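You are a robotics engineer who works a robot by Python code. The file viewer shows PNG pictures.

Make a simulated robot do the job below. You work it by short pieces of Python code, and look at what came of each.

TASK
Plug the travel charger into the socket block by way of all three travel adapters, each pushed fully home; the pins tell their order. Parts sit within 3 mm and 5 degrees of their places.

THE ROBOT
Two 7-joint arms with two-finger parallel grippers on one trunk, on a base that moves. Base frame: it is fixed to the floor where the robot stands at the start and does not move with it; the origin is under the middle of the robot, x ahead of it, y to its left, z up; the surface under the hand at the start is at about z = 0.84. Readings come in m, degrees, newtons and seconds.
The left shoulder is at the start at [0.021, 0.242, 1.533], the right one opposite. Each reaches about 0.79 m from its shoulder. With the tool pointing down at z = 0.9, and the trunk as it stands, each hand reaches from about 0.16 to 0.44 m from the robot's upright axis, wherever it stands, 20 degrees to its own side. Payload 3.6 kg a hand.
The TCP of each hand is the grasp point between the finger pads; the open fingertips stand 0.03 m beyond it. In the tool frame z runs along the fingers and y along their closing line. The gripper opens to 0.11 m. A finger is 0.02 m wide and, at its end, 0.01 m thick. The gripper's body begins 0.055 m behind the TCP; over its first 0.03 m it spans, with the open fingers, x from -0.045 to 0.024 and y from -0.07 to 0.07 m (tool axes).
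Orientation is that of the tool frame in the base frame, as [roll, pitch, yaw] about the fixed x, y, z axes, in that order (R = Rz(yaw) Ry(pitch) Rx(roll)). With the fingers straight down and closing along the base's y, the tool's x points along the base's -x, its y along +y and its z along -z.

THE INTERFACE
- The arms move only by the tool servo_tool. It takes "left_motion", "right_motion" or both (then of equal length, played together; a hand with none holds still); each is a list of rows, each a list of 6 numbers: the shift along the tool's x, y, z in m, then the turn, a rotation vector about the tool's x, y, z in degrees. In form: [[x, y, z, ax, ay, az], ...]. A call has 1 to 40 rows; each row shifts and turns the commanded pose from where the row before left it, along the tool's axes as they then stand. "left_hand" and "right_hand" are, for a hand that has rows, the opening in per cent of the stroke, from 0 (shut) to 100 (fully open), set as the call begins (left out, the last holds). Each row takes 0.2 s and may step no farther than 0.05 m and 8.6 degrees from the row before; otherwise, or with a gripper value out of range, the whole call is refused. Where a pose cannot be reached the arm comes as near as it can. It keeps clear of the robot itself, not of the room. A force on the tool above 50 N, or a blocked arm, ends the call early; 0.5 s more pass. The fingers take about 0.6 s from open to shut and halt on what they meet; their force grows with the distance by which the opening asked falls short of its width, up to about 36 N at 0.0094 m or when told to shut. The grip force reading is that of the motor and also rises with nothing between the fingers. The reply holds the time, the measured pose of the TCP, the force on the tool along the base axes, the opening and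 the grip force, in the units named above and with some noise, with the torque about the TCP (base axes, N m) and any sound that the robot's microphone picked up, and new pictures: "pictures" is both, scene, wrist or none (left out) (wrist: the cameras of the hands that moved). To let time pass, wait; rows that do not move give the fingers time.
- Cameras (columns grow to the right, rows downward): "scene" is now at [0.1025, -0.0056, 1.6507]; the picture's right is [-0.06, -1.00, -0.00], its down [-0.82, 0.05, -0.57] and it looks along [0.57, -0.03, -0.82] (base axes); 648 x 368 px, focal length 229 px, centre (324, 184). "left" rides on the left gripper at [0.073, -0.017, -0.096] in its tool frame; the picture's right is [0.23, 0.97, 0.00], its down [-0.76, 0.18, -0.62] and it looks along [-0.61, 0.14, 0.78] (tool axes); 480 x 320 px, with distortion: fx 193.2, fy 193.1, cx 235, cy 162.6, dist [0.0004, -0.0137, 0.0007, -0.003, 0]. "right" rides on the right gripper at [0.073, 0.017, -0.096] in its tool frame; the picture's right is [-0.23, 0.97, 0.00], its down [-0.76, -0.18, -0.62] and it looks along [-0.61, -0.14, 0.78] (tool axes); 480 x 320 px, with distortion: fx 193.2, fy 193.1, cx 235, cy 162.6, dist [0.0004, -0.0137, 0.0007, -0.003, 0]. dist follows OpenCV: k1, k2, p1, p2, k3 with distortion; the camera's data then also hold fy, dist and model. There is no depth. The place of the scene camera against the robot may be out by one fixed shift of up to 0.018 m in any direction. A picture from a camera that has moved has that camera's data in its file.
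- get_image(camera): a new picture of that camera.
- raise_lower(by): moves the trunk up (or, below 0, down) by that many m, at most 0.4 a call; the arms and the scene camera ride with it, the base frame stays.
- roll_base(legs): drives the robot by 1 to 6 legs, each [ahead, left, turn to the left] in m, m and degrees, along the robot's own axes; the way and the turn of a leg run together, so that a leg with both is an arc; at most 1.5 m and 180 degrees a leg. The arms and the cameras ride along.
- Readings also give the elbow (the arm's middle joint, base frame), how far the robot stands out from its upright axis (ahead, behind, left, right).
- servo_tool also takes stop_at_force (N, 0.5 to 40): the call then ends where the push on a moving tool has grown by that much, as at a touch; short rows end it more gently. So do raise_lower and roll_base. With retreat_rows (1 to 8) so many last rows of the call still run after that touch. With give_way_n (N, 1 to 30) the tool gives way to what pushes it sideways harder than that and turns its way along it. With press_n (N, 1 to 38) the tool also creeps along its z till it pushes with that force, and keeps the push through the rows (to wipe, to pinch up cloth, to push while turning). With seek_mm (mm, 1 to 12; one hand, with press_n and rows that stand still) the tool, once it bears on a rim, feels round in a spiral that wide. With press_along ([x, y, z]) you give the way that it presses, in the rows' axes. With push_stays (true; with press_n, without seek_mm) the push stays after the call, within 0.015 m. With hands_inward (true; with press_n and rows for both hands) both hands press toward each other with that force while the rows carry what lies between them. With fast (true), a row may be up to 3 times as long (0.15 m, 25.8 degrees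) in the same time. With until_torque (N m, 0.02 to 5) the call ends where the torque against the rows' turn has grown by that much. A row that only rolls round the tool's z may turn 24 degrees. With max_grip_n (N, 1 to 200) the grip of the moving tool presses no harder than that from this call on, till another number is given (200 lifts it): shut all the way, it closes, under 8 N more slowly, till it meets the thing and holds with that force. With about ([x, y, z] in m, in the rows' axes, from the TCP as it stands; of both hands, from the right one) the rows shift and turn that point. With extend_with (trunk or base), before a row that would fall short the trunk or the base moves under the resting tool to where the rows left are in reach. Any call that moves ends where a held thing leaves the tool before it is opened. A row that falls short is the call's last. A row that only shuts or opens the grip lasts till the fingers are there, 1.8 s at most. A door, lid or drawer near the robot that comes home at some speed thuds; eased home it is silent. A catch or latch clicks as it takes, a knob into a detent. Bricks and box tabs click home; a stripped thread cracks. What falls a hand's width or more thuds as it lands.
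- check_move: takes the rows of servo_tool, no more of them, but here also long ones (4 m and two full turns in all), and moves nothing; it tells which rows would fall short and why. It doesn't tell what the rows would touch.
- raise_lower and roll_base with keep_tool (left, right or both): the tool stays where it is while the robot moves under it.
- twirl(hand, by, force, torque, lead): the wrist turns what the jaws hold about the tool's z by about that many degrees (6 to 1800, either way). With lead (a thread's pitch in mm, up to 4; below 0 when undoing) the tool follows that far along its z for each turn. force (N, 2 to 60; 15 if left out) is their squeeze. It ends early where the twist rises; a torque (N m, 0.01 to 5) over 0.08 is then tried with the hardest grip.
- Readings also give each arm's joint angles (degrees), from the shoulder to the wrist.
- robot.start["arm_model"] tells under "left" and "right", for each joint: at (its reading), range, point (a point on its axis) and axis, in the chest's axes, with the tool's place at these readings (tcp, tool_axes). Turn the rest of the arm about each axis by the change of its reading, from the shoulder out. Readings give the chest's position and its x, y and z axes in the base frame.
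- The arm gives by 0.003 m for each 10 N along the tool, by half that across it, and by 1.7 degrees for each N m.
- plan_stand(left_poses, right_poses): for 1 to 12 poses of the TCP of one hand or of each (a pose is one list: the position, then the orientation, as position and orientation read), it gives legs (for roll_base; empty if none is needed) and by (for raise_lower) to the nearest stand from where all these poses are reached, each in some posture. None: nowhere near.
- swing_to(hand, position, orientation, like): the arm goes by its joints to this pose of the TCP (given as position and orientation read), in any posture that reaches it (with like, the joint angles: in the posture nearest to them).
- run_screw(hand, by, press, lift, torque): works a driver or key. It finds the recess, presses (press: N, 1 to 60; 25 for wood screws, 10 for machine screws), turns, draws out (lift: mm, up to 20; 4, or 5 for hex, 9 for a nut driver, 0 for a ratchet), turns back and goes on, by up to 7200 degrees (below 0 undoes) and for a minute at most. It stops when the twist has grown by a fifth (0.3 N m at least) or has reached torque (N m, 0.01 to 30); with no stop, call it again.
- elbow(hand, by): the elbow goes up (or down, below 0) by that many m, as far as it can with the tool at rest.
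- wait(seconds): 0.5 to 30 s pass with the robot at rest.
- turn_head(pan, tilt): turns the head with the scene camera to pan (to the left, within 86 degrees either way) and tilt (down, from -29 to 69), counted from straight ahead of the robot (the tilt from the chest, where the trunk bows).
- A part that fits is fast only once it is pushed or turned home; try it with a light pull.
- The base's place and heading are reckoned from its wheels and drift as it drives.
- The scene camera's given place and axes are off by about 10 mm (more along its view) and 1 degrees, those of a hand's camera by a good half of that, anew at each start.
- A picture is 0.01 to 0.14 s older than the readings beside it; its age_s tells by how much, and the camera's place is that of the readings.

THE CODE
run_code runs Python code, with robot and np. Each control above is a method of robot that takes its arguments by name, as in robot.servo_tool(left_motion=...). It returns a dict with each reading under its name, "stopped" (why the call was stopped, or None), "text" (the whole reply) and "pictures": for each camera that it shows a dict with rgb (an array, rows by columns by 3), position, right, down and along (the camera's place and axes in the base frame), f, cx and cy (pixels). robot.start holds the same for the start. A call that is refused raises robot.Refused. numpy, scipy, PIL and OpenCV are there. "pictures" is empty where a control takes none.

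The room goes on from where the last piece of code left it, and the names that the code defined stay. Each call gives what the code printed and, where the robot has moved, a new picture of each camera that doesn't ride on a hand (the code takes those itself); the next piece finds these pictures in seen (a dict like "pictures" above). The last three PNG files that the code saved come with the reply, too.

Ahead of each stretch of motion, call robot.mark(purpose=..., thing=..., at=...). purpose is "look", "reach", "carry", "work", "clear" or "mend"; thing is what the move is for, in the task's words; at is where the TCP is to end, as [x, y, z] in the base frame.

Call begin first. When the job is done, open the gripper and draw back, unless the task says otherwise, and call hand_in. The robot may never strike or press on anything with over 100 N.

Request:
begin()

```text
The code runs in /workdir/runs/start0.
clock: 0.0
left_position: [0.4069, 0.0658, 1.1546]
left_orientation: [180.0, 0.0, 180.0]
left_ft_force: [0.5, -0.9, 0.8]
left_torque: [-0.03, -0.02, 0.01]
left_width: 0.1099
left_grasp_force: 0.1
left_joint angles: [21.6, -8.1, -24.1, 90.8, 63.7, -150.1, 87.9]
left_elbow: [0.1577, 0.1853, 1.2598]
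right_position: [0.4167, -0.3885, 1.1431]
right_orientation: [-180.0, 0.1, -180.0]
right_ft_force: [0.0, -0.9, 0.4]
right_torque: [-0.01, -0.01, -0.04]
right_width: 0.1099
right_grasp_force: 0.1
right_joint angles: [43.0, 58.3, -60.8, 89.8, 94.4, -92.6, 55.4]
right_elbow: [0.1575, -0.4924, 1.4051]
trunk travel left (down, up): [-0.646, 0.117]
robot x, y, heading: [-0.0016, -0.0008, 0.2]
stands out: [0.476, 0.27, 0.302, 0.566]
chest position: [0.0021, -0.0001, 1.5329]
chest axes: [[1.0, 0.0, -0.0035], [0.0, 1.0, 0.0002], [0.0035, -0.0002, 1.0]]
head pan, tilt: [-3.3, 55.3]
at 0 s; pictures: scene
```

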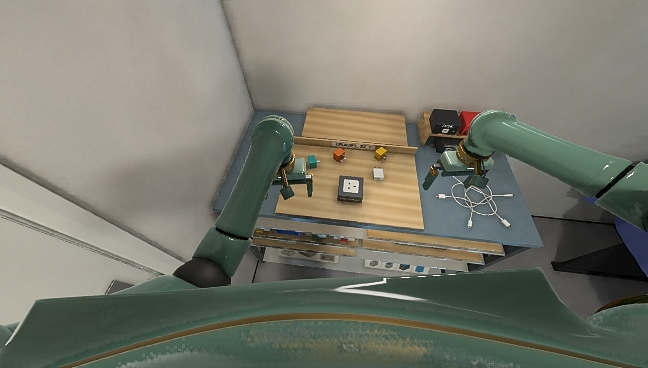

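```python
from PIL import Image
import cv2, json
print(robot.start.keys())
print(robot.start['text'])
print(robot.start['arm_model'])
def save(p,name,crop=None,s=1):
    im=p['rgb'] if isinstance(p,dict) else p
    if crop: im=im[crop[1]:crop[3],crop[0]:crop[2]]
    im=cv2.resize(im,None,fx=s,fy=s,interpolation=cv2.INTER_CUBIC)
    Image.fromarray(im).save(name)
r=robot.get_image(camera='scene'); S0=r['pictures']['scene']
print({k:v for k,v in S0.items() if k!='rgb'})
save(S0,'s.png',(270,120,430,240),7)
L0=robot.get_image(camera='left')['pictures']['left']
R0=robot.get_image(camera='right')['pictures']['right']
print({k:v for k,v in L0.items() if k!='rgb'})
print({k:v for k,v in R0.items() if k!='rgb'})
save(L0,'l.png',s=2.5);save(R0,'r.png',s=2.5)
```

```text
dict_keys(['stopped', 'text', 'clock', 'left_position', 'left_orientation', 'left_ft_force', 'left_torque', 'left_width', 'left_grasp_force', 'left_joint angles', 'left_elbow', 'right_position', 'right_orientation', 'right_ft_force', 'right_torque', 'right_width', 'right_grasp_force', 'right_joint angles', 'right_elbow', 'trunk travel left (down, up)', 'robot x, y, heading', 'stands out', 'chest position', 'chest axes', 'head pan, tilt', 'pictures', 'arm_model'])
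clock: 0.0
left_position: [0.4069, 0.0658, 1.1546]
left_orientation: [180.0, 0.0, 180.0]
left_ft_force: [0.5, -0.9, 0.8]
left_torque: [-0.03, -0.02, 0.01]
left_width: 0.1099
left_grasp_force: 0.1
left_joint angles: [21.6, -8.1, -24.1, 90.8, 63.7, -150.1, 87.9]
left_elbow: [0.1577, 0.1853, 1.2598]
right_position: [0.4167, -0.3885, 1.1431]
right_orientation: [-180.0, 0.1, -180.0]
right_ft_force: [0.0, -0.9, 0.4]
right_torque: [-0.01, -0.01, -0.04]
right_width: 0.1099
right_grasp_force: 0.1
right_joint angles: [43.0, 58.3, -60.8, 89.8, 94.4, -92.6, 55.4]
right_elbow: [0.1575, -0.4924, 1.4051]
trunk travel left (down, up): [-0.646, 0.117]
robot x, y, heading: [-0.0016, -0.0008, 0.2]
stands out: [0.476, 0.27, 0.302, 0.566]
chest position: [0.0021, -0.0001, 1.5329]
chest axes: [[1.0, 0.0, -0.0035], [0.0, 1.0, 0.0002], [0.0035, -0.0002, 1.0]]
head pan, tilt: [-3.3, 55.3]
{'left': {'at': [21.56, -8.1, -24.12, 90.82, 63.7, -150.06, 87.91], 'range': [[-66.0, 170.0], [-23.0, 147.0], [-147.0, 147.0], [2.0, 144.0], [-164.0, 164.0], [-164.0, 164.0], [-172.0, 172.0]], 'point': [[0.0195, 0.174, 0.0002], [0.0195, 0.242, 0.0002], [0.0536, 0.2288, -0.086], [0.1572, 0.1862, -0.2757], [0.244, 0.1448, -0.2653], [0.405, 0.066, -0.1864], [0.4052, 0.066, -0.2414]], 'axis': [[0.0, -1.0, 0.0002], [0.9299, 0.0001, 0.3678], [-0.3641, 0.1411, 0.9206], [-0.4272, -0.9036, -0.0305], [-0.8223, 0.4024, -0.4024], [-0.867, -0.0314, 0.4973], [-0.0034, 0.0002, 1.0]], 'slides': [False, False, False, False, False, False, False], 'tcp': [0.4056, 0.066, -0.3764], 'tool_axes': [[-1.0, 0.0001, -0.0033], [0.0001, 1.0, -0.0002], [0.0034, -0.0002, -1.0]]}, 'right': {'at': [42.96, 58.35, -60.83, 89.78, 94.43, -92.63, 55.38], 'range': [[-66.0, 170.0], [-23.0, 147.0], [-147.0, 147.0], [2.0, 144.0], [-164.0, 164.0], [-164.0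, 164.0], [-172.0, 172.0]], 'point': [[0.0195, -0.1734, 0.0003], [0.0195, -0.2414, 0.0003], [0.053, -0.3211, -0.0356], [0.1563, -0.4937, -0.1256], [0.2463, -0.4766, -0.1564], [0.4156, -0.3875, -0.1981], [0.4158, -0.3876, -0.2531]], 'axis': [[0.0, -1.0, 0.0002], [-0.7316, -0.0001, -0.6817], [0.3578, -0.8513, -0.3838], [0.3559, -0.2556, 0.8989], [0.8647, 0.455, -0.213], [0.7147, -0.4918, -0.4972], [0.0036, -0.0008, -1.0]], 'slides': [False, False, False, False, False, False, False], 'tcp': [0.4163, -0.3877, -0.3881], 'tool_axes': [[-1.0, -0.0007, -0.0036], [-0.0007, 1.0, -0.0008], [0.0036, -0.0008, -1.0]]}}
{'position': array([ 0.1025, -0.0056,  1.6507]), 'right': array([-5.810e-02, -9.983e-01, -2.000e-04]), 'down': array([-0.8211,  0.0479, -0.5687]), 'along': array([ 0.5678, -0.0329, -0.8225]), 'f': 228.6, 'cx': 324.0, 'cy': 184.0, 'age_s': 0.026}
{'position': array([0.3338, 0.0491, 1.2508]), 'right': array([-2.268e-01,  9.740e-01,  4.000e-04]), 'down': array([0.7618, 0.1771, 0.6232]), 'along': array([ 0.6069,  0.1417, -0.7821]), 'f': 193.2, 'cx': 235.0, 'cy': 162.6, 'fy': 193.1, 'dist': array([ 0.0004, -0.0137,  0.0007, -0.003 ,  0.    ]), 'model': 'radial', 'age_s': 0.019}
{'position': array([ 0.3447, -0.3715,  1.2381]), 'right': array([2.270e-01, 9.739e-01, 4.000e-04]), 'down': array([ 0.7617, -0.1778,  0.623 ]), 'along': array([ 0.6068, -0.1412, -0.7822]), 'f': 193.2, 'cx': 235.0, 'cy': 162.6, 'fy': 193.1, 'dist': array([ 0.0004, -0.0137,  0.0007, -0.003 ,  0.    ]), 'model': 'radial', 'age_s': 0.042}
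at 0 s; pictures: s.png, l.png, r.png
```

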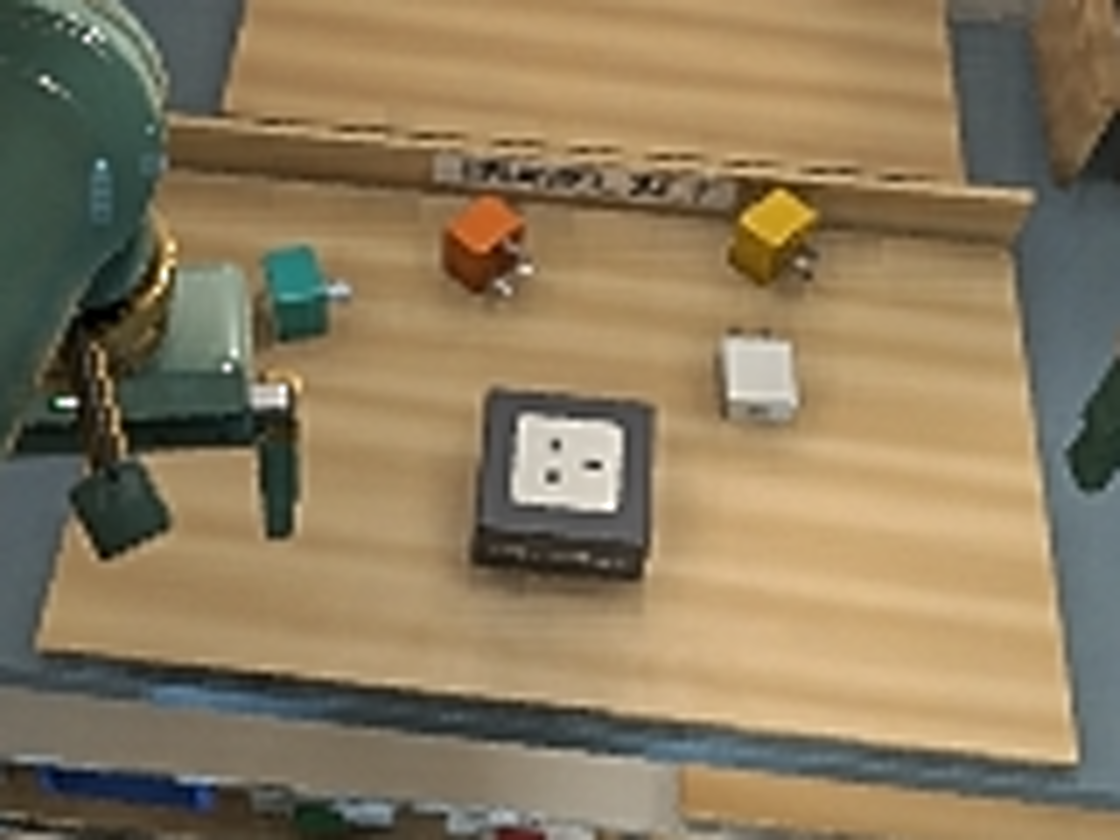

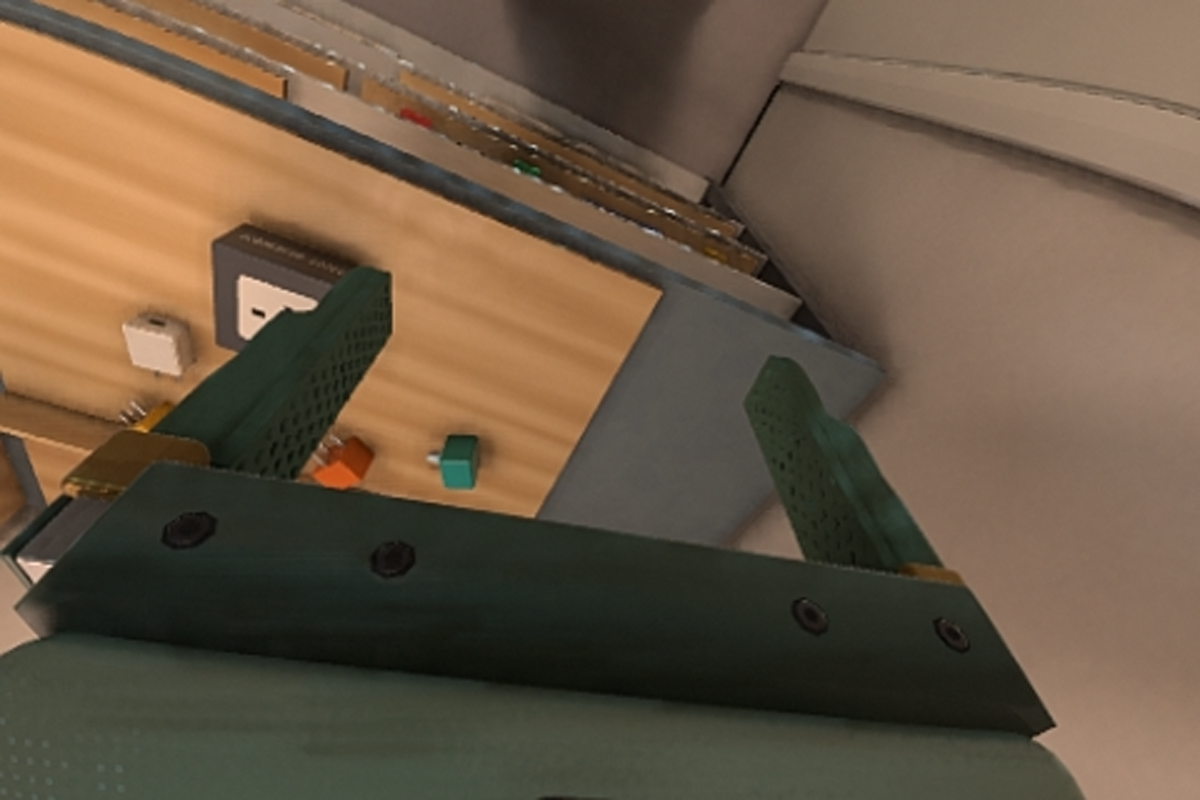

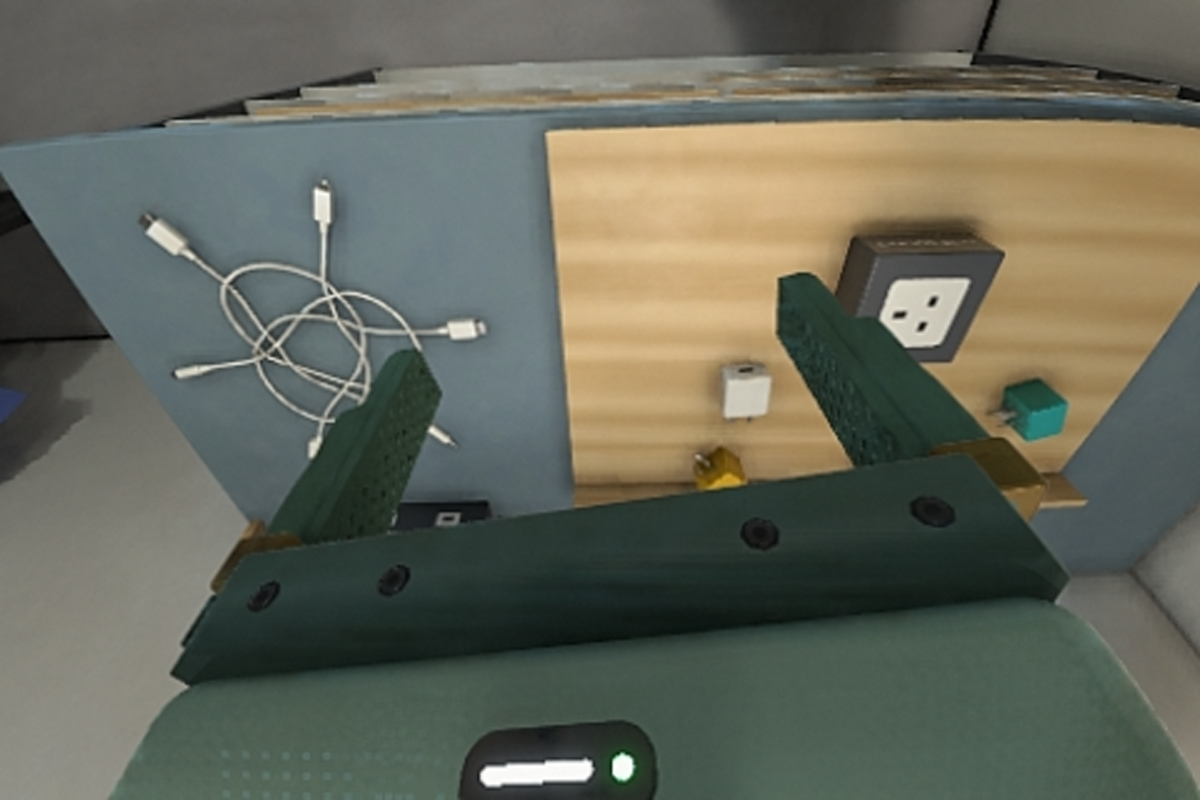

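```python
from scipy.spatial.transform import Rotation as Rot
def grab(cam,n=6):
    ps=[robot.get_image(camera=cam)['pictures'][cam] for i in range(n)]
    p=dict(ps[-1]); p['rgb']=np.clip(np.mean([q['rgb'].astype(float) for q in ps],0)+.5,0,255).astype(np.uint8)
    for k in ('position','right','down','along'): p[k]=np.mean([q[k] for q in ps],0)
    return p
def ray(p,u,v):
    if 'dist' in p:
        K=np.array([[p['f'],0,p['cx']],[0,p['fy'],p['cy']],[0,0,1.]])
        x,y=cv2.undistortPoints(np.array([[[u,v]]],float),K,np.array(p['dist'],float))[0,0]
    else: x,y=(u-p['cx'])/p['f'],(v-p['cy'])/p['f']
    d=x*p['right']+y*p['down']+p['along']; return d/np.linalg.norm(d)
def onz(p,u,v,z):
    d=ray(p,u,v); return p['position']+d*(z-p['position'][2])/d[2]
def proj(p,X):
    X=np.atleast_2d(X)-p['position']
    c=np.stack([X@p['right'],X@p['down'],X@p['along']],1)
    K=np.array([[p['f'],0,p['cx']],[0,p.get('fy',p['f']),p['cy']],[0,0,1.]])
    return cv2.projectPoints(c,np.zeros(3),np.zeros(3),K,np.array(p.get('dist',np.zeros(5)),float))[0][:,0]
def tri(obs):
    A=np.zeros((3,3));b=np.zeros(3)
    for p,u,v in obs:
        d=ray(p,u,v);M=np.eye(3)-np.outer(d,d);A+=M;b+=M@p['position']
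    X=np.linalg.solve(A,b)
    return X,[np.round(proj(p,X)[0]-[u,v],1) for p,u,v in obs]
def zoom(p,name,crop,s,rot=False):
    im=p['rgb'][crop[1]:crop[3],crop[0]:crop[2]]
    im=cv2.resize(im,None,fx=s,fy=s,interpolation=cv2.INTER_CUBIC).copy()
    st=10 if (crop[2]-crop[0])<200 else 20
    for u in range((crop[0]//st+1)*st,crop[2],st):
        x=int((u-crop[0]+.5)*s); cv2.line(im,(x,0),(x,8),(255,255,0),1); cv2.putText(im,str(u),(x-12,20),0,.4,(255,255,0),1)
    for v in range((crop[1]//st+1)*st,crop[3],st):
        y=int((v-crop[1]+.5)*s); cv2.line(im,(0,y),(8,y),(255,255,0),1); cv2.putText(im,str(v),(10,y+4),0,.4,(255,255,0),1)
    Image.fromarray(im).save(name)
S0=grab('scene');L0=grab('left');R0=grab('right')
zoom(S0,'s.png',(295,135,395,210),12)
zoom(L0,'l.png',(35,80,205,205),7)
zoom(R0,'r.png',(265,80,440,205),7)
def c(p,x,y,x0,y0,s): return (p,x0+(x+.5)/s-.5,y0+(y+.5)/s-.5)
for n,o in dict(earth=[c(S0,593,465,270,120,7),c(L0,258,313,0,0,2.5),c(R0,899,315,0,0,2.5)],
  teal=[c(S0,292,272,270,120,7),c(L0,456,472,0,0,2.5),c(R0,1046,421,0,0,2.5)],
  white=[c(S0,758,370,270,120,7),c(L0,152,352,0,0,2.5),c(R0,745,398,0,0,2.5)],
  boardR=[c(S0,1077,762,270,120,7),c(R0,546,131,0,0,2.5)],
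  boardL=[c(S0,35,652,270,120,7),c(L0,662,290,0,0,2.5)]).items(): print(n,*tri(o))
```

```text
earth [ 0.58597561 -0.16464782  0.89507962] [array([2.9, 4.4]), array([3.8, 5.3]), array([2.9, 3.8])]
teal [0.75257098 0.00411056 0.88174112] [array([1.9, 3.7]), array([2.7, 3.3]), array([0.2, 3.4])]
white [ 0.66610765 -0.28187112  0.87026765] [array([3.4, 4. ]), array([4.6, 4.1]), array([2.9, 3.6])]
boardR [ 0.40890013 -0.40089697  0.86657255] [array([4.2, 3.8]), array([8.5, 8.1])]
boardL [0.43620373 0.12018768 1.01559216] [array([2.6, 1.4]), array([5. , 4.8])]
at 0 s; pictures: s.png, l.png, r.png
```

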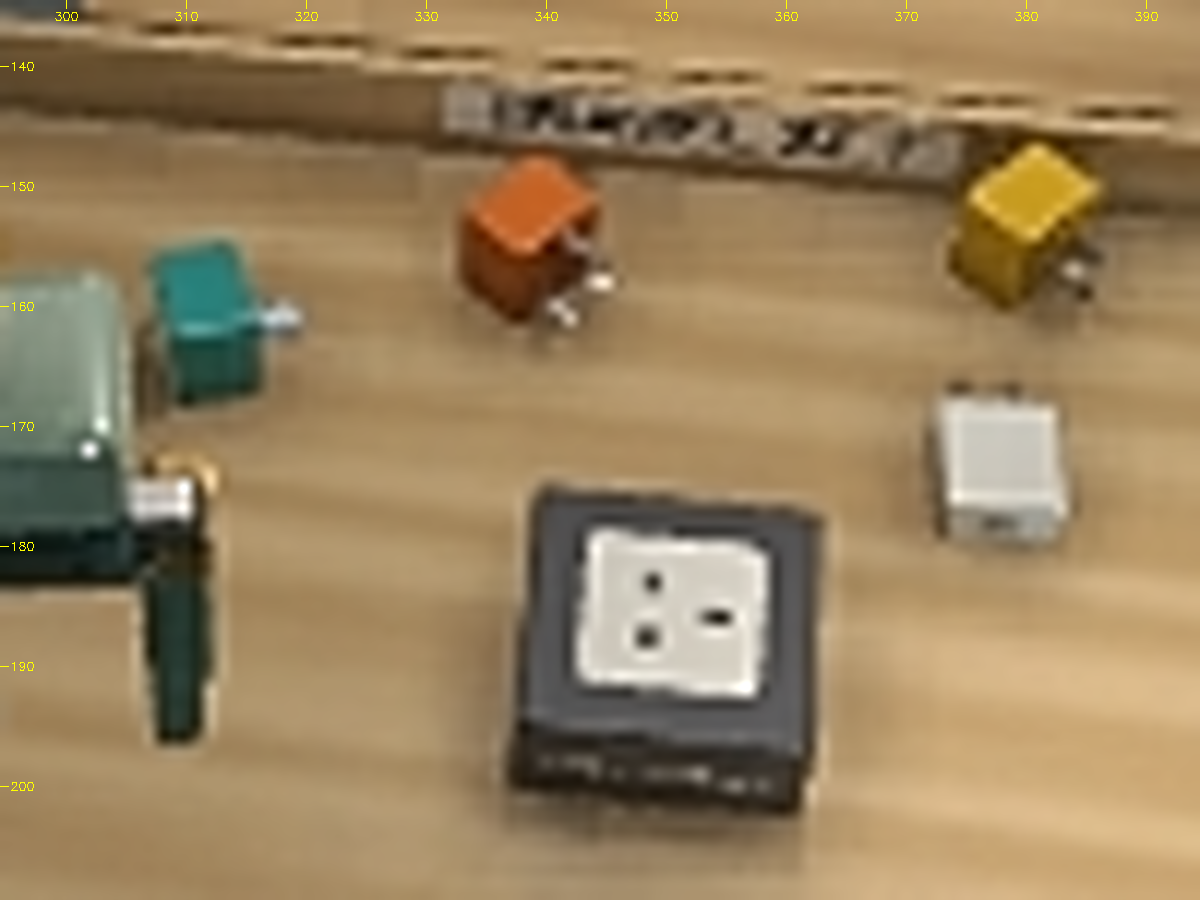

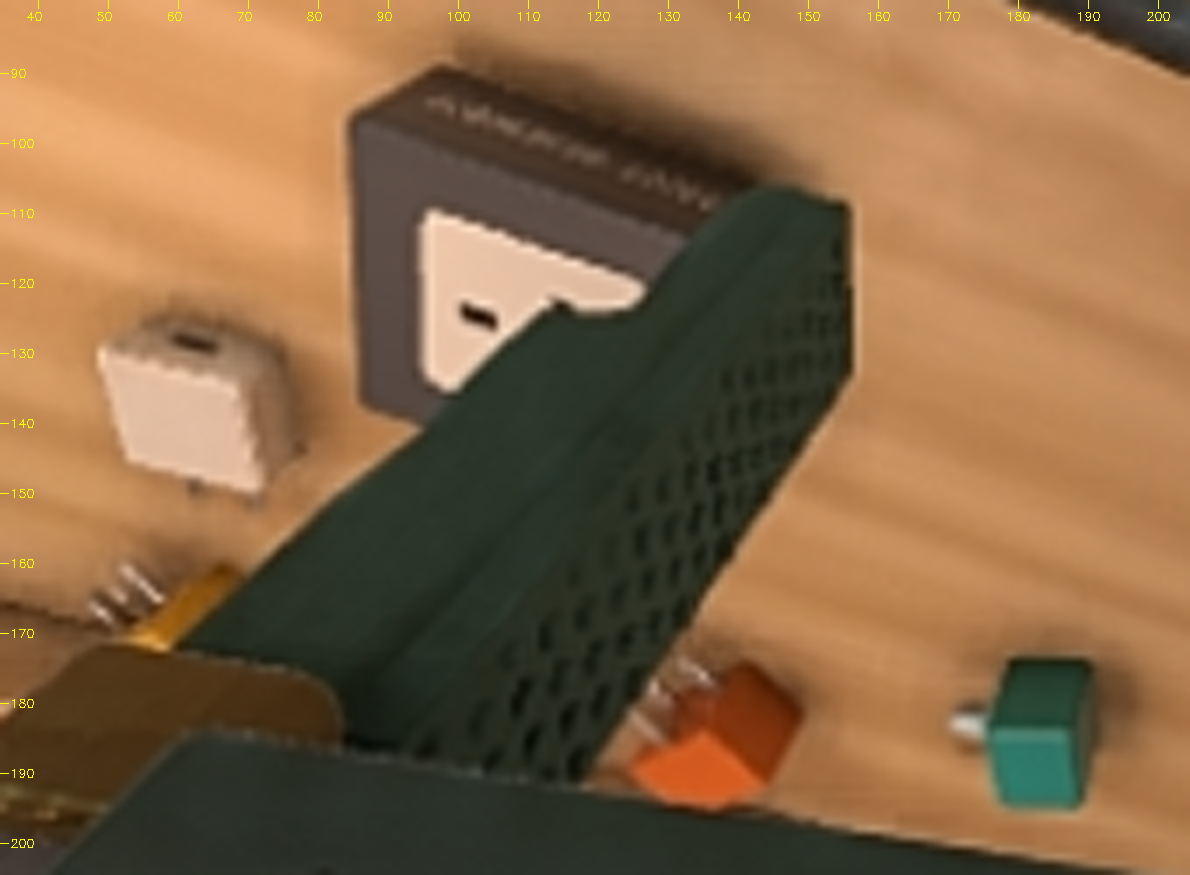

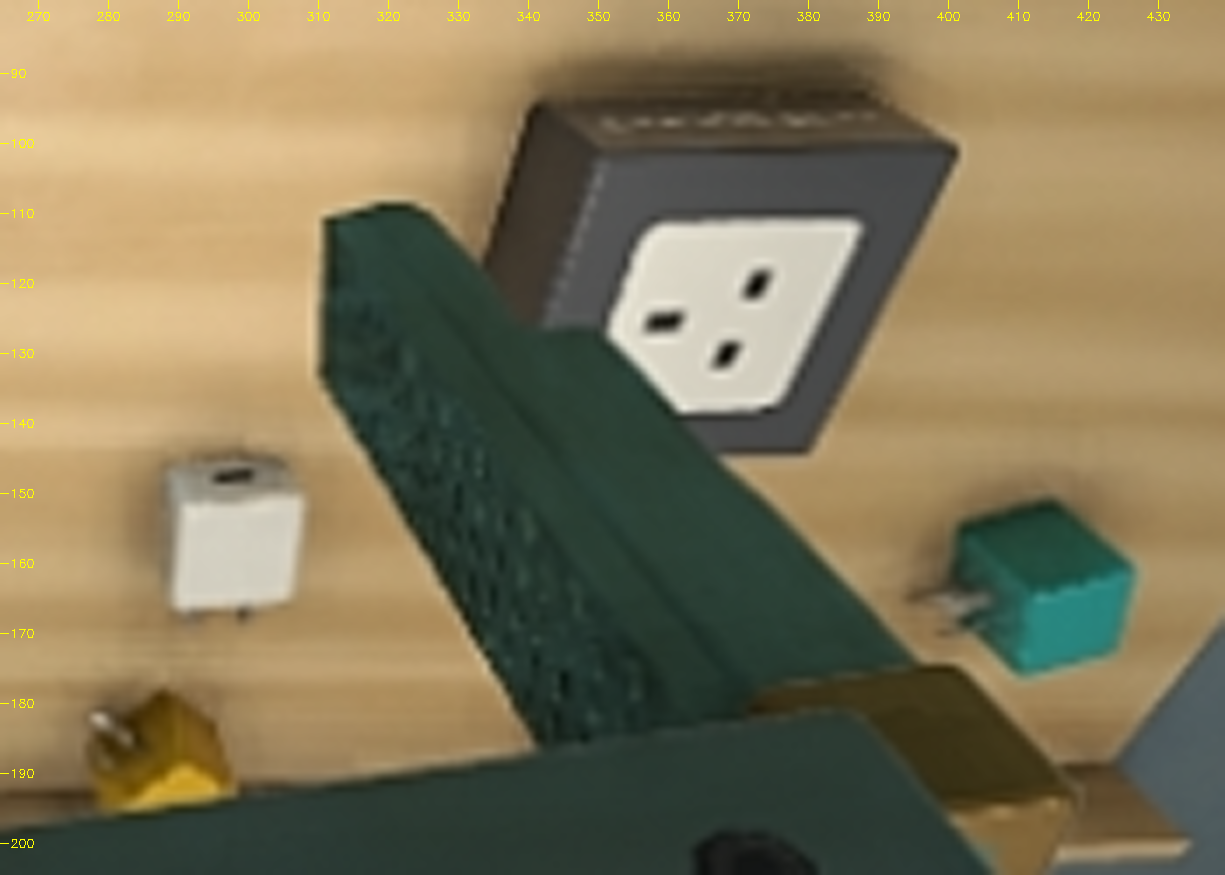

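```python
np.set_printoptions(precision=4,suppress=True,linewidth=160)
cL=lambda x,y:c(L0,x,y,35,80,7); cR=lambda x,y:c(R0,x,y,265,80,7); cS=lambda x,y:c(S0,x,y,295,135,12)
pts=dict(earth=(cL(479,317),cR(664,322),cS(716,617)),
 blk_nr_top=(cL(347,120),cR(603,152),cS(812,757)),
 blk_nr_bot=(cL(443,64),cR(537,102),cS(799,812)),
 usb=(cL(196,343),cR(233,476),cS(999,522)),
 w_nr=(cL(97,350),cR(173,503),cS(1068,507)),
 w_nl=(cL(240,387),cR(306,495),cS(948,499)),
 w_fl=(cL(264,493),cR(294,602),cS(940,398)),
 w_fr=(cL(128,460),cR(172,610),cS(1056,404)),
 t_nr=(cL(990,730),cR(1040,595),cS(258,325)),
 t_nl=(cL(1090,730),cR(1136,568),cS(172,333)),
 t_fr=(cL(1003,806),cR(1024,677),cS(232,240)),
 t_fl=(cL(1085,808),cR(1118,648),cS(150,250)),
 t_nlb=(cL(1094,658),cR(1054,499),cS(178,405)),
 )
P={}
for n,o in pts.items():
    X,e=tri(o[:2]);P[n]=X; print(n,X,e, np.round(proj(S0,X)[0]-o[2][1:],1))
from scipy.optimize import least_squares
def adj(p,d):
    q=dict(p);Rr=Rot.from_rotvec(d[3:]).as_matrix()
    q['position']=p['position']+d[:3]
    for k in('right','down','along'):q[k]=Rr@p[k]
    return q
f=lambda d:np.r_[np.concatenate([proj(adj(S0,d),P[n])[0]-pts[n][2][1:] for n in P]),d[:3]/.015,d[3:]/.017]
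d=least_squares(f,np.zeros(6)).x;print(d,f(d));S0a=adj(S0,d)
zt=P['t_nr'][2]
for n,l in dict(orange=[(462,208),(538,150),(600,200),(520,253)],yellow=[(965,200),(1037,143),(1102,187),(1028,242)],teal=[(150,250),(232,240),(258,325),(172,333)]).items():
    print(n,np.array([onz(*((S0a,)+cS(*q)[1:]),zt) for q in l]))
print('block',np.array([onz(*((S0a,)+cS(*q)[1:]),P['blk_nr_top'][2]) for q in [(537,484),(824,512),(812,757),(512,720)]]))
zb=P['blk_nr_bot'][2]
for n,q in dict(boardR=(1077,762),boardL=(35,652),fenceR=(1013,247),fenceL=(170,168)).items(): print(n,onz(S0a,*c(S0,*q,270,120,7)[1:],zb))
for q in [(213,212),(543,246),(255,110),(490,120)]: print('table',onz(S0a,*q,0.84))
print(tri([c(S0a,1033,195,270,120,7)]*1+[c(S0a,1033,195,270,120,7)]) if 0 else '')
zoom(S0,'s.png',(180,80,560,300),3)
```

```text
earth [ 0.576  -0.1708  0.8937] [array([-0. ,  0.2]), array([-0. , -0.2])] [4.9 6.7]
blk_nr_top [ 0.5208 -0.1944  0.8937] [array([ 0. , -0.2]), array([0. , 0.3])] [5.1 7. ]
blk_nr_bot [ 0.5214 -0.1931  0.8503] [array([-0. ,  0.6]), array([-0.1, -0.6])] [4.2 7.7]
usb [ 0.6292 -0.2844  0.8586] [array([ 0. , -0.2]), array([0. , 0.2])] [5.2 7.1]
w_nr [ 0.6291 -0.3067  0.8696] [array([ 0.1, -0.8]), array([0.1, 0.8])] [5.4 6.6]
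w_nl [ 0.6332 -0.2639  0.8717] [array([ 0.1, -0.4]), array([0.1, 0.4])] [5.1 6.7]
w_fl [ 0.6777 -0.2681  0.872 ] [array([-0.,  0.]), array([-0., -0.])] [4.7 6.4]
w_fr [ 0.6732 -0.3101  0.8713] [array([ 0.1, -0.2]), array([0. , 0.2])] [5.  6.4]
t_nr [ 0.7216 -0.0201  0.8856] [array([ 0.1, -0.2]), array([0.1, 0.2])] [3.  5.2]
t_nl [0.7218 0.0158 0.8788] [array([-0. ,  0.2]), array([-0.1, -0.2])] [1.9 5.8]
t_fr [ 0.7623 -0.0132  0.886 ] [array([ 0.1, -0.3]), array([0.1, 0.4])] [3.2 5. ]
t_fl [0.7572 0.0184 0.8847] [array([ 0.1, -0.5]), array([0.2, 0.5])] [2.8 5.6]
t_nlb [0.7166 0.0108 0.8438] [array([-0. ,  0.1]), array([-0. , -0.1])] [2.9 5.6]
[-0.0248 -0.0064  0.0144 -0.0005  0.015  -0.0089] [ 0.5022 -0.1468  0.4848 -0.3807 -0.2874  0.3447  0.3758  0.4989  0.2859  0.0095  0.311   0.1625  0.0349  0.2455 -0.0017  0.1689 -0.2313 -0.506  -1.1576
  0.1821 -0.038  -0.4135 -0.1801  0.1657 -0.0572 -0.083  -1.6531 -0.4274  0.9592 -0.0322  0.8832 -0.522 ]
orange [[ 0.7705 -0.1006  0.8856]
 [ 0.798  -0.1323  0.8856]
 [ 0.7711 -0.153   0.8856]
 [ 0.7469 -0.1202  0.8856]]
yellow [[ 0.762  -0.2909  0.8856]
 [ 0.789  -0.3241  0.8856]
 [ 0.7651 -0.3441  0.8856]
 [ 0.7397 -0.3105  0.8856]]
teal [[ 0.7574  0.0175  0.8856]
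 [ 0.7603 -0.0133  0.8856]
 [ 0.7187 -0.021   0.8856]
 [ 0.7171  0.0105  0.8856]]
block [[ 0.6345 -0.1143  0.8937]
 [ 0.6161 -0.212   0.8937]
 [ 0.5192 -0.1922  0.8937]
 [ 0.5397 -0.0962  0.8937]]
boardR [ 0.3944 -0.4128  0.8503]
boardL [0.4985 0.1546 0.8503]
fenceR [ 0.7582 -0.4834  0.8503]
fenceL [0.8678 0.0809 0.8503]
table [0.5234 0.4033 0.84  ]
table [ 0.3016 -0.836   0.84  ]
table [1.1466 0.2985 0.84  ]
table [ 0.9815 -0.9644  0.84  ]
at 0 s; pictures: s.png
```

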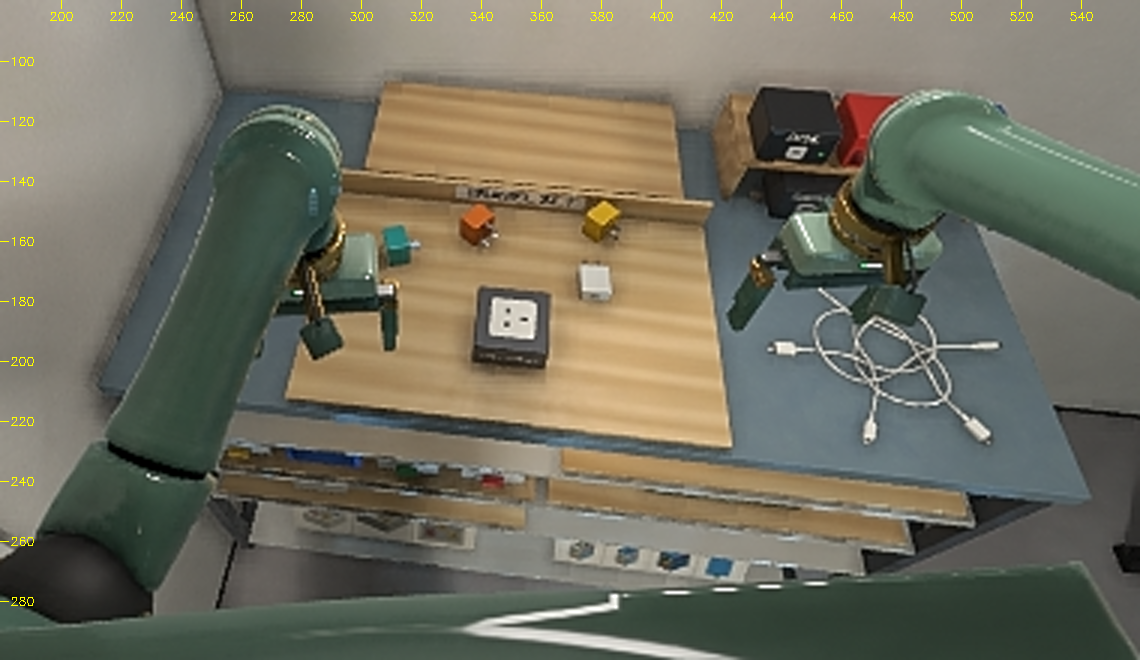

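```python
AM=robot.start['arm_model']
def fk(h,q,full=False):
    m=AM[h];T=np.eye(4);pts=[];axs=[]
    for i in range(7):
        a=np.array(m['axis'][i]);a=a/np.linalg.norm(a);p=np.array(m['point'][i])
        pts.append(T[:3,:3]@p+T[:3,3]);axs.append(T[:3,:3]@a)
        th=np.radians(q[i]-m['at'][i]);K=np.array([[0,-a[2],a[1]],[a[2],0,-a[0]],[-a[1],a[0],0]])
        R=np.eye(3)+np.sin(th)*K+(1-np.cos(th))*K@K
        M=np.eye(4);M[:3,:3]=R;M[:3,3]=p-R@p;T=T@M
    R=T[:3,:3]@np.array(m['tool_axes']).T; x=T[:3,:3]@np.array(m['tcp'])+T[:3,3]
    return (x,R,np.array(pts),np.array(axs)) if full else (x,R)
def eul(R): return Rot.from_matrix(R).as_euler('xyz',degrees=True)
def mat(e): return Rot.from_euler('xyz',e,degrees=True).as_matrix()
Z=np.array([0,0,1.])
def hd(a): a=np.radians(a);return np.array([np.cos(a),np.sin(a),0])
def Rpick(ph,a,s=1):
    p=hd(ph);a=np.radians(a);z=-np.cos(a)*Z+np.sin(a)*p;x=s*(np.cos(a)*p+np.sin(a)*Z)
    return np.stack([x,np.cross(z,x),z],1)
def Rins(uh,a,s=1):
    u=hd(uh);a=np.radians(a);z=-np.cos(a)*u-np.sin(a)*Z;x=s*(-np.cos(a)*Z+np.sin(a)*u)
    return np.stack([x,np.cross(z,x),z],1)
for h,pos,R in [('right',[.772,-.127,.88],Rpick(-141,0,1)),('right',[.772,-.127,.88],Rpick(-141,0,-1)),('right',[.772,-.127,.88],Rpick(-141,30,1)),('left',[.772,-.127,.88],Rpick(-141,30,1)),('right',[.577,-.153,.915],Rins(-101,30,1)),('right',[.577,-.153,.915],Rins(-101,0,-1)),('left',[.577,-.153,.915],Rins(-101,30,1))]:
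    r=robot.plan_stand(**{h+'_poses':[list(pos)+list(eul(R))]});print(h,eul(R),r['text'])
print(robot.check_move(right_motion=[[-.3,.2,.26,0,0,0]])['text'])
```

```text
right [ 180.    0. -141.] legs: [[0.225, 0.0, 0.0]]
by: -0.4
right [180.   0.  39.] legs: [[0.225, 0.0, 0.0]]
by: -0.4
right [ 180.  -30. -141.] legs: [[0.225, 0.075, 0.0], [0.0, 0.0, 15.0]]
by: -0.4
left [ 180.  -30. -141.] legs: [[0.15, -0.075, 0.0], [0.0, 0.0, -30.0]]
by: -0.5
right [-180.   60. -101.] legs: []
by: -0.4
solution.py:74: UserWarning: Gimbal lock detected. Setting third angle to zero since it is not possible to uniquely determine all angles.
right [-101.  -90.    0.] legs: []
by: -0.5
left [-180.   60. -101.] legs: [[0.15, -0.225, 0.0]]
by: -0.4
right hand would fall short: row 1 (row 1: the arm is stretched; short by 0.266 m and 0.0 degrees; the last pose is in reach with the trunk moved by -0.6 m; with extend_with the robot looks for a place from which the rows are in reach)
at 0 s; pictures: scene
```

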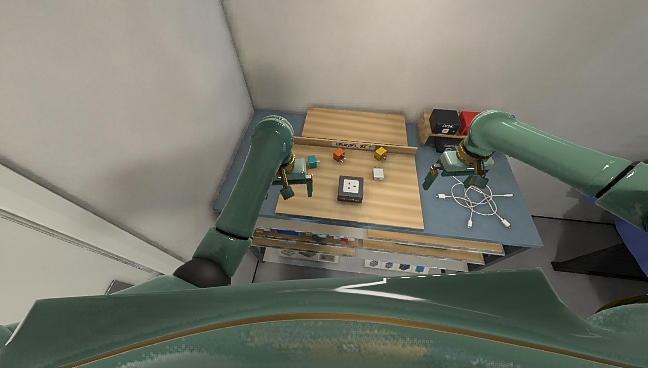

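```python
import warnings;warnings.filterwarnings('ignore')
st=robot.start
def pose(r,h): return np.array(r[h+'_position']),mat(r[h+'_orientation'])
p0,Rr0=pose(st,'right')
for z in (1.2,.88,.6,.3):
  for x in (.55,.6,.65,.7,.75,.8,.85):
    d=Rr0.T@(np.array([x,-.242,z])-p0)
    t=robot.check_move(right_motion=[list(d)+[0,0,0]])['text']
    print(z,x,t[t.find('degrees;')+8:][:120] if 'short' in t else t[:60])
```

```text
1.2 0.55 every row is in reach
1.2 0.6 every row is in reach
1.2 0.65  no clear posture reaches the last pose from here; it does with the base 0.1 m ahead and 0.0 to the left; it does with t
1.2 0.7  no clear posture reaches the last pose from here; it does with the base 0.2 m ahead and 0.0 to the left; with extend_wi
1.2 0.75  no clear posture reaches the last pose from here; it does with the base 0.2 m ahead and 0.0 to the left; with extend_wi
1.2 0.8  no clear posture reaches the last pose from here; it does with the base 0.3 m ahead and 0.0 to the left; with extend_wi
1.2 0.85  no clear posture reaches the last pose from here; it does with the base 0.3 m ahead and 0.0 to the left; with extend_wi
0.88 0.55  the last pose is in reach with the trunk moved by -0.25 m; with extend_with the robot looks for a place from which the 
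0.88 0.6  the last pose is in reach with the trunk moved by -0.35 m; with extend_with the robot looks for a place from which the 
0.88 0.65  the last pose is in reach with the trunk moved by -0.45 m; with extend_with the robot looks for a place from which the 
0.88 0.7  the last pose is in reach with the trunk moved by -0.55 m; with extend_with the robot looks for a place from which the 
0.88 0.75  the last pose is in reach with the trunk moved by -0.55 m; with extend_with the robot looks for a place from which the 
0.88 0.8  no clear posture reaches the last pose from here; it does with the base 0.3 m ahead and 0.0 to the left and the trunk m
0.88 0.85  no clear posture reaches the last pose from here; it does with the base 0.3 m ahead and 0.0 to the left and the trunk m
0.6 0.55  the last pose is in reach with the trunk moved by -0.45 m; with extend_with the robot looks for a place from which the 
0.6 0.6  the last pose is in reach with the trunk moved by -0.5 m; with extend_with the robot looks for a place from which the r
0.6 0.65  the last pose is in reach with the trunk moved by -0.55 m; with extend_with the robot looks for a place from which the 
0.6 0.7  the last pose is in reach with the trunk moved by -0.6 m; with extend_with the robot looks for a place from which the r
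0.6 0.75  the last pose is in reach with the trunk moved by -0.6 m; with extend_with the robot looks for a place from which the r
0.6 0.8  no clear posture reaches the last pose from here; it does with the base 0.45 m ahead and 0.0 to the left and the trunk 
0.6 0.85  no clear posture reaches the last pose from here; it does with the base 0.45 m ahead and 0.0 to the left and the trunk 
0.3 0.55  the last pose is in reach with the trunk moved by -0.6 m; with extend_with the robot looks for a place from which the r
0.3 0.6  the last pose is in reach with the trunk moved by -0.6 m; with extend_with the robot looks for a place from which the r
0.3 0.65  no clear posture reaches the last pose from here; with extend_with the robot looks for a place from which the rows are 
0.3 0.7  no clear posture reaches the last pose from here; with extend_with the robot looks for a place from which the rows are 
0.3 0.75  no clear posture reaches the last pose from here; with extend_with the robot looks for a place from which the rows are 
0.3 0.8  no clear posture reaches the last pose from here; with extend_with the robot looks for a place from which the rows are 
0.3 0.85  no clear posture reaches the last pose from here; with extend_with the robot looks for a place from which the rows are
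at 0 s; pictures: scene
```

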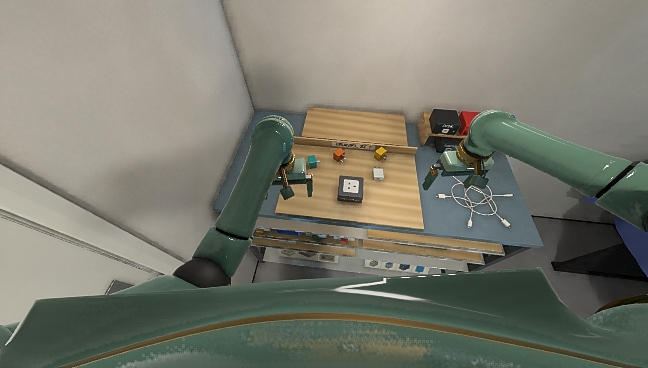

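```python
rng=np.random.default_rng(0)
LIM=np.array(AM['left']['range'])
def ik(h,x,R,q0,it=60,w=0.0,qref=None):
    q=np.array(q0,float)
    for k in range(it):
        xx,RR,pts,axs=fk(h,q,True)
        e=np.r_[x-xx,0.3*Rot.from_matrix(R@RR.T).as_rotvec()]
        if np.linalg.norm(e)<2e-4 and (w==0 or k>25):break
        J=np.vstack([np.cross(axs,xx-pts).T,0.3*axs.T])
        Ji=J.T@np.linalg.inv(J@J.T+2e-4*np.eye(6))
        dq=np.degrees(Ji@e)
        if w and k<=20: dq+=(np.eye(7)-Ji@J)@(w*(qref-q))
        m=np.abs(dq).max()
        if m>20:dq*=20/m
        q=np.clip(q+dq,LIM[:,0]+2,LIM[:,1]-2)
    return q,np.linalg.norm(e)
TH=-10.3
Rt=Rot.from_euler('z',TH,degrees=True).as_matrix()
def chest(xt,yt,dh,by,fw=0,pitch=0):
    R=Rot.from_euler('ZY',[TH+dh,pitch],degrees=True).as_matrix()
    return Rt@np.array([xt,yt,1.533+by])+fw*hd(TH+dh),R
def sols(h,ch,X,R,n=12):
    out=[]
    for i in range(n):
        q0=LIM[:,0]+rng.random(7)*(LIM[:,1]-LIM[:,0]);q0[0]=rng.uniform(10,110);q0[1]=rng.uniform(0,80);q0[2]=rng.uniform(-100,20);q0[3]=rng.uniform(20,110)
        q,e=ik(h,ch[1].T@(np.array(X)-ch[0]),ch[1].T@R,q0)
        if e<1e-3:
            pts=fk(h,q,True)[2]@ch[1].T+ch[0]
            out.append((np.min(np.minimum(q-LIM[:,0],LIM[:,1]-q)),q,pts[3]))
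    out.sort(key=lambda t:-t[0]);return out
tasks=[('Opick0-','right',[.772,-.127,.88],Rpick(-141,0,-1)),('Oins0-','right',[.577,-.153,.915],Rins(-101,0,-1)),
('Opick15-','right',[.772,-.127,.88],Rpick(-141,15,-1)),('Oins15-','right',[.577,-.153,.915],Rins(-101,15,-1)),
('Ypick0-','right',[.764,-.317,.88],Rpick(-139,0,-1)),('Ypick0+','right',[.764,-.317,.88],Rpick(-139,0,1)),
('Tpick30+','left',[.739,0,.88],Rpick(-94,30,1)),('Tpick0-','right',[.739,0,.88],Rpick(-94,0,-1)),
('Cpick45+','right',[.653,-.287,.875],Rpick(-5,45,1))]
import time
t=time.time()
for st_ in [(0.14,0,0,-.4,0,0),(0.14,0.08,0,-.48,.07,12)]:
    ch=chest(*st_);print(st_)
    for n,h,X,R in tasks:
        s=sols(h,ch,X,R,8);print(' ',n,len(s),[(np.round(a[1]),np.round(a[2],2)) for a in s[:2]])
print(time.time()-t)
```

```text
(0.14, 0, 0, -0.4, 0, 0)
  Opick0- 0 []
  Oins0- 5 [(array([  26.,   15.,  -19.,   84.,  -98.,   86., -100.]), array([ 0.26, -0.36,  0.87])), (array([ 27.,  19., -25.,  84., 136., -81., 126.]), array([ 0.26, -0.38,  0.88]))]
  Opick15- 0 []
  Oins15- 3 [(array([ 38.,  30., -41.,  90., -89.,  70., -86.]), array([ 0.27, -0.44,  0.93])), (array([ 46.,  36., -55.,  90., 138., -59., 124.]), array([ 0.28, -0.46,  0.96]))]
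  Ypick0- 0 []
  Ypick0+ 0 []
  Tpick30+ 5 [(array([ 82.,  24., -93.,  52., -87.,  76., -84.]), array([0.51, 0.25, 1.09])), (array([  67.,   20.,  -56.,   52., -126.,   96.,  -89.]), array([0.5 , 0.24, 1.03]))]
  Tpick0- 0 []
  Cpick45+ 4 [(array([ 78.,  40., -97., 102.,  52., -70., -85.]), array([ 0.33, -0.48,  1.08])), (array([ 79.,  39., -99., 102.,  52., -69., -84.]), array([ 0.33, -0.48,  1.08]))]
(0.14, 0.08, 0, -0.48, 0.07, 12)
  Opick0- 4 [(array([ 108.,    2., -102.,   43., -110.,  105.,  -43.]), array([ 0.51, -0.24,  1.08])), (array([ 115.,   -0., -122.,   43.,  -85.,   95.,  -42.]), array([ 0.5 , -0.23,  1.11]))]
  Oins0- 7 [(array([ 31.,  35., -14., 109., -82.,  79., -85.]), array([ 0.27, -0.39,  0.81])), (array([  74.,   63.,  -81.,  109.,  -19.,   50., -119.]), array([ 0.3 , -0.49,  0.98]))]
  Opick15- 0 []
  Oins15- 6 [(array([  34.,   26.,   -6.,  113., -111.,  101.,  -78.]), array([ 0.3 , -0.36,  0.8 ])), (array([ 119.,   59., -128.,  113., -162.,  -43.,   80.]), array([ 0.33, -0.48,  1.08]))]
  Ypick0- 4 [(array([ 108.,   22., -102.,   43., -112.,  106.,  -64.]), array([ 0.48, -0.34,  1.08])), (array([ 113.,   20., -116.,   43.,  -97.,  100.,  -63.]), array([ 0.48, -0.33,  1.09]))]
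  Ypick0+ 5 [(array([  86.,   12.,  -29.,   43.,   91., -144.,   17.]), array([ 0.49, -0.3 ,  0.99])), (array([  84.,   -4.,   14.,   43.,   46., -150.,    3.]), array([ 0.5 , -0.24,  0.98]))]
  Tpick30+ 5 [(array([  80.,   21.,  -54.,   80., -133.,  105.,  -66.]), array([0.58, 0.31, 0.95])), (array([  64.,   -4.,  -13.,   80.,  158.,  151., -112.]), array([0.54, 0.2 , 0.88]))]
  Tpick0- 3 [(array([ 108.,  -10.,  -99.,   44.,  135., -106.,  170.]), array([ 0.51, -0.17,  1.08])), (array([  86.,  -17.,  -42.,   44.,  162.,  143., -108.]), array([ 0.5 , -0.14,  0.99]))]
  Cpick45+ 4 [(array([  57.,   52.,  -44.,  124.,   67.,  -97., -101.]), array([ 0.31, -0.46,  0.92])), (array([ 106.,   61., -102.,  124.,   63.,  -73.,  -87.]), array([ 0.33, -0.49,  1.05]))]
6.527539014816284
at 0 s; pictures: none, as the robot has not moved
```

```python
zoom(S0,'s.png',(230,200,550,310),4)
zoom(L0,'l.png',(60,0,360,160),4)
zoom(R0,'r.png',(0,0,480,80),3)
for u,v in [(300,41),(300,37),(300,30),(300,22),(200,25),(200,46)]:
    print(u,v,[np.round(Rt.T@onz(R0,u,v,z),3) for z in (.84,.7,.55,.3,0.1)])
```

```text
300 41 [array([ 0.454, -0.191,  0.84 ]), array([ 0.471, -0.151,  0.7  ]), array([ 0.49 , -0.109,  0.55 ]), array([ 0.52 , -0.038,  0.3  ]), array([0.544, 0.019, 0.1  ])]
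300 37 [array([ 0.448, -0.192,  0.84 ]), array([ 0.463, -0.152,  0.7  ]), array([ 0.479, -0.11 ,  0.55 ]), array([ 0.506, -0.04 ,  0.3  ]), array([0.527, 0.016, 0.1  ])]
300 30 [array([ 0.438, -0.193,  0.84 ]), array([ 0.449, -0.155,  0.7  ]), array([ 0.461, -0.113,  0.55 ]), array([ 0.481, -0.043,  0.3  ]), array([0.498, 0.012, 0.1  ])]
300 22 [array([ 0.426, -0.195,  0.84 ]), array([ 0.434, -0.157,  0.7  ]), array([ 0.442, -0.116,  0.55 ]), array([ 0.455, -0.047,  0.3  ]), array([0.465, 0.007, 0.1  ])]
200 25 [array([ 0.423, -0.363,  0.84 ]), array([ 0.429, -0.384,  0.7  ]), array([ 0.436, -0.406,  0.55 ]), array([ 0.447, -0.443,  0.3  ]), array([ 0.456, -0.473,  0.1  ])]
200 46 [array([ 0.454, -0.368,  0.84 ]), array([ 0.471, -0.391,  0.7  ]), array([ 0.489, -0.415,  0.55 ]), array([ 0.519, -0.455,  0.3  ]), array([ 0.544, -0.488,  0.1  ])]
at 0 s; pictures: s.png, l.png, r.png
```

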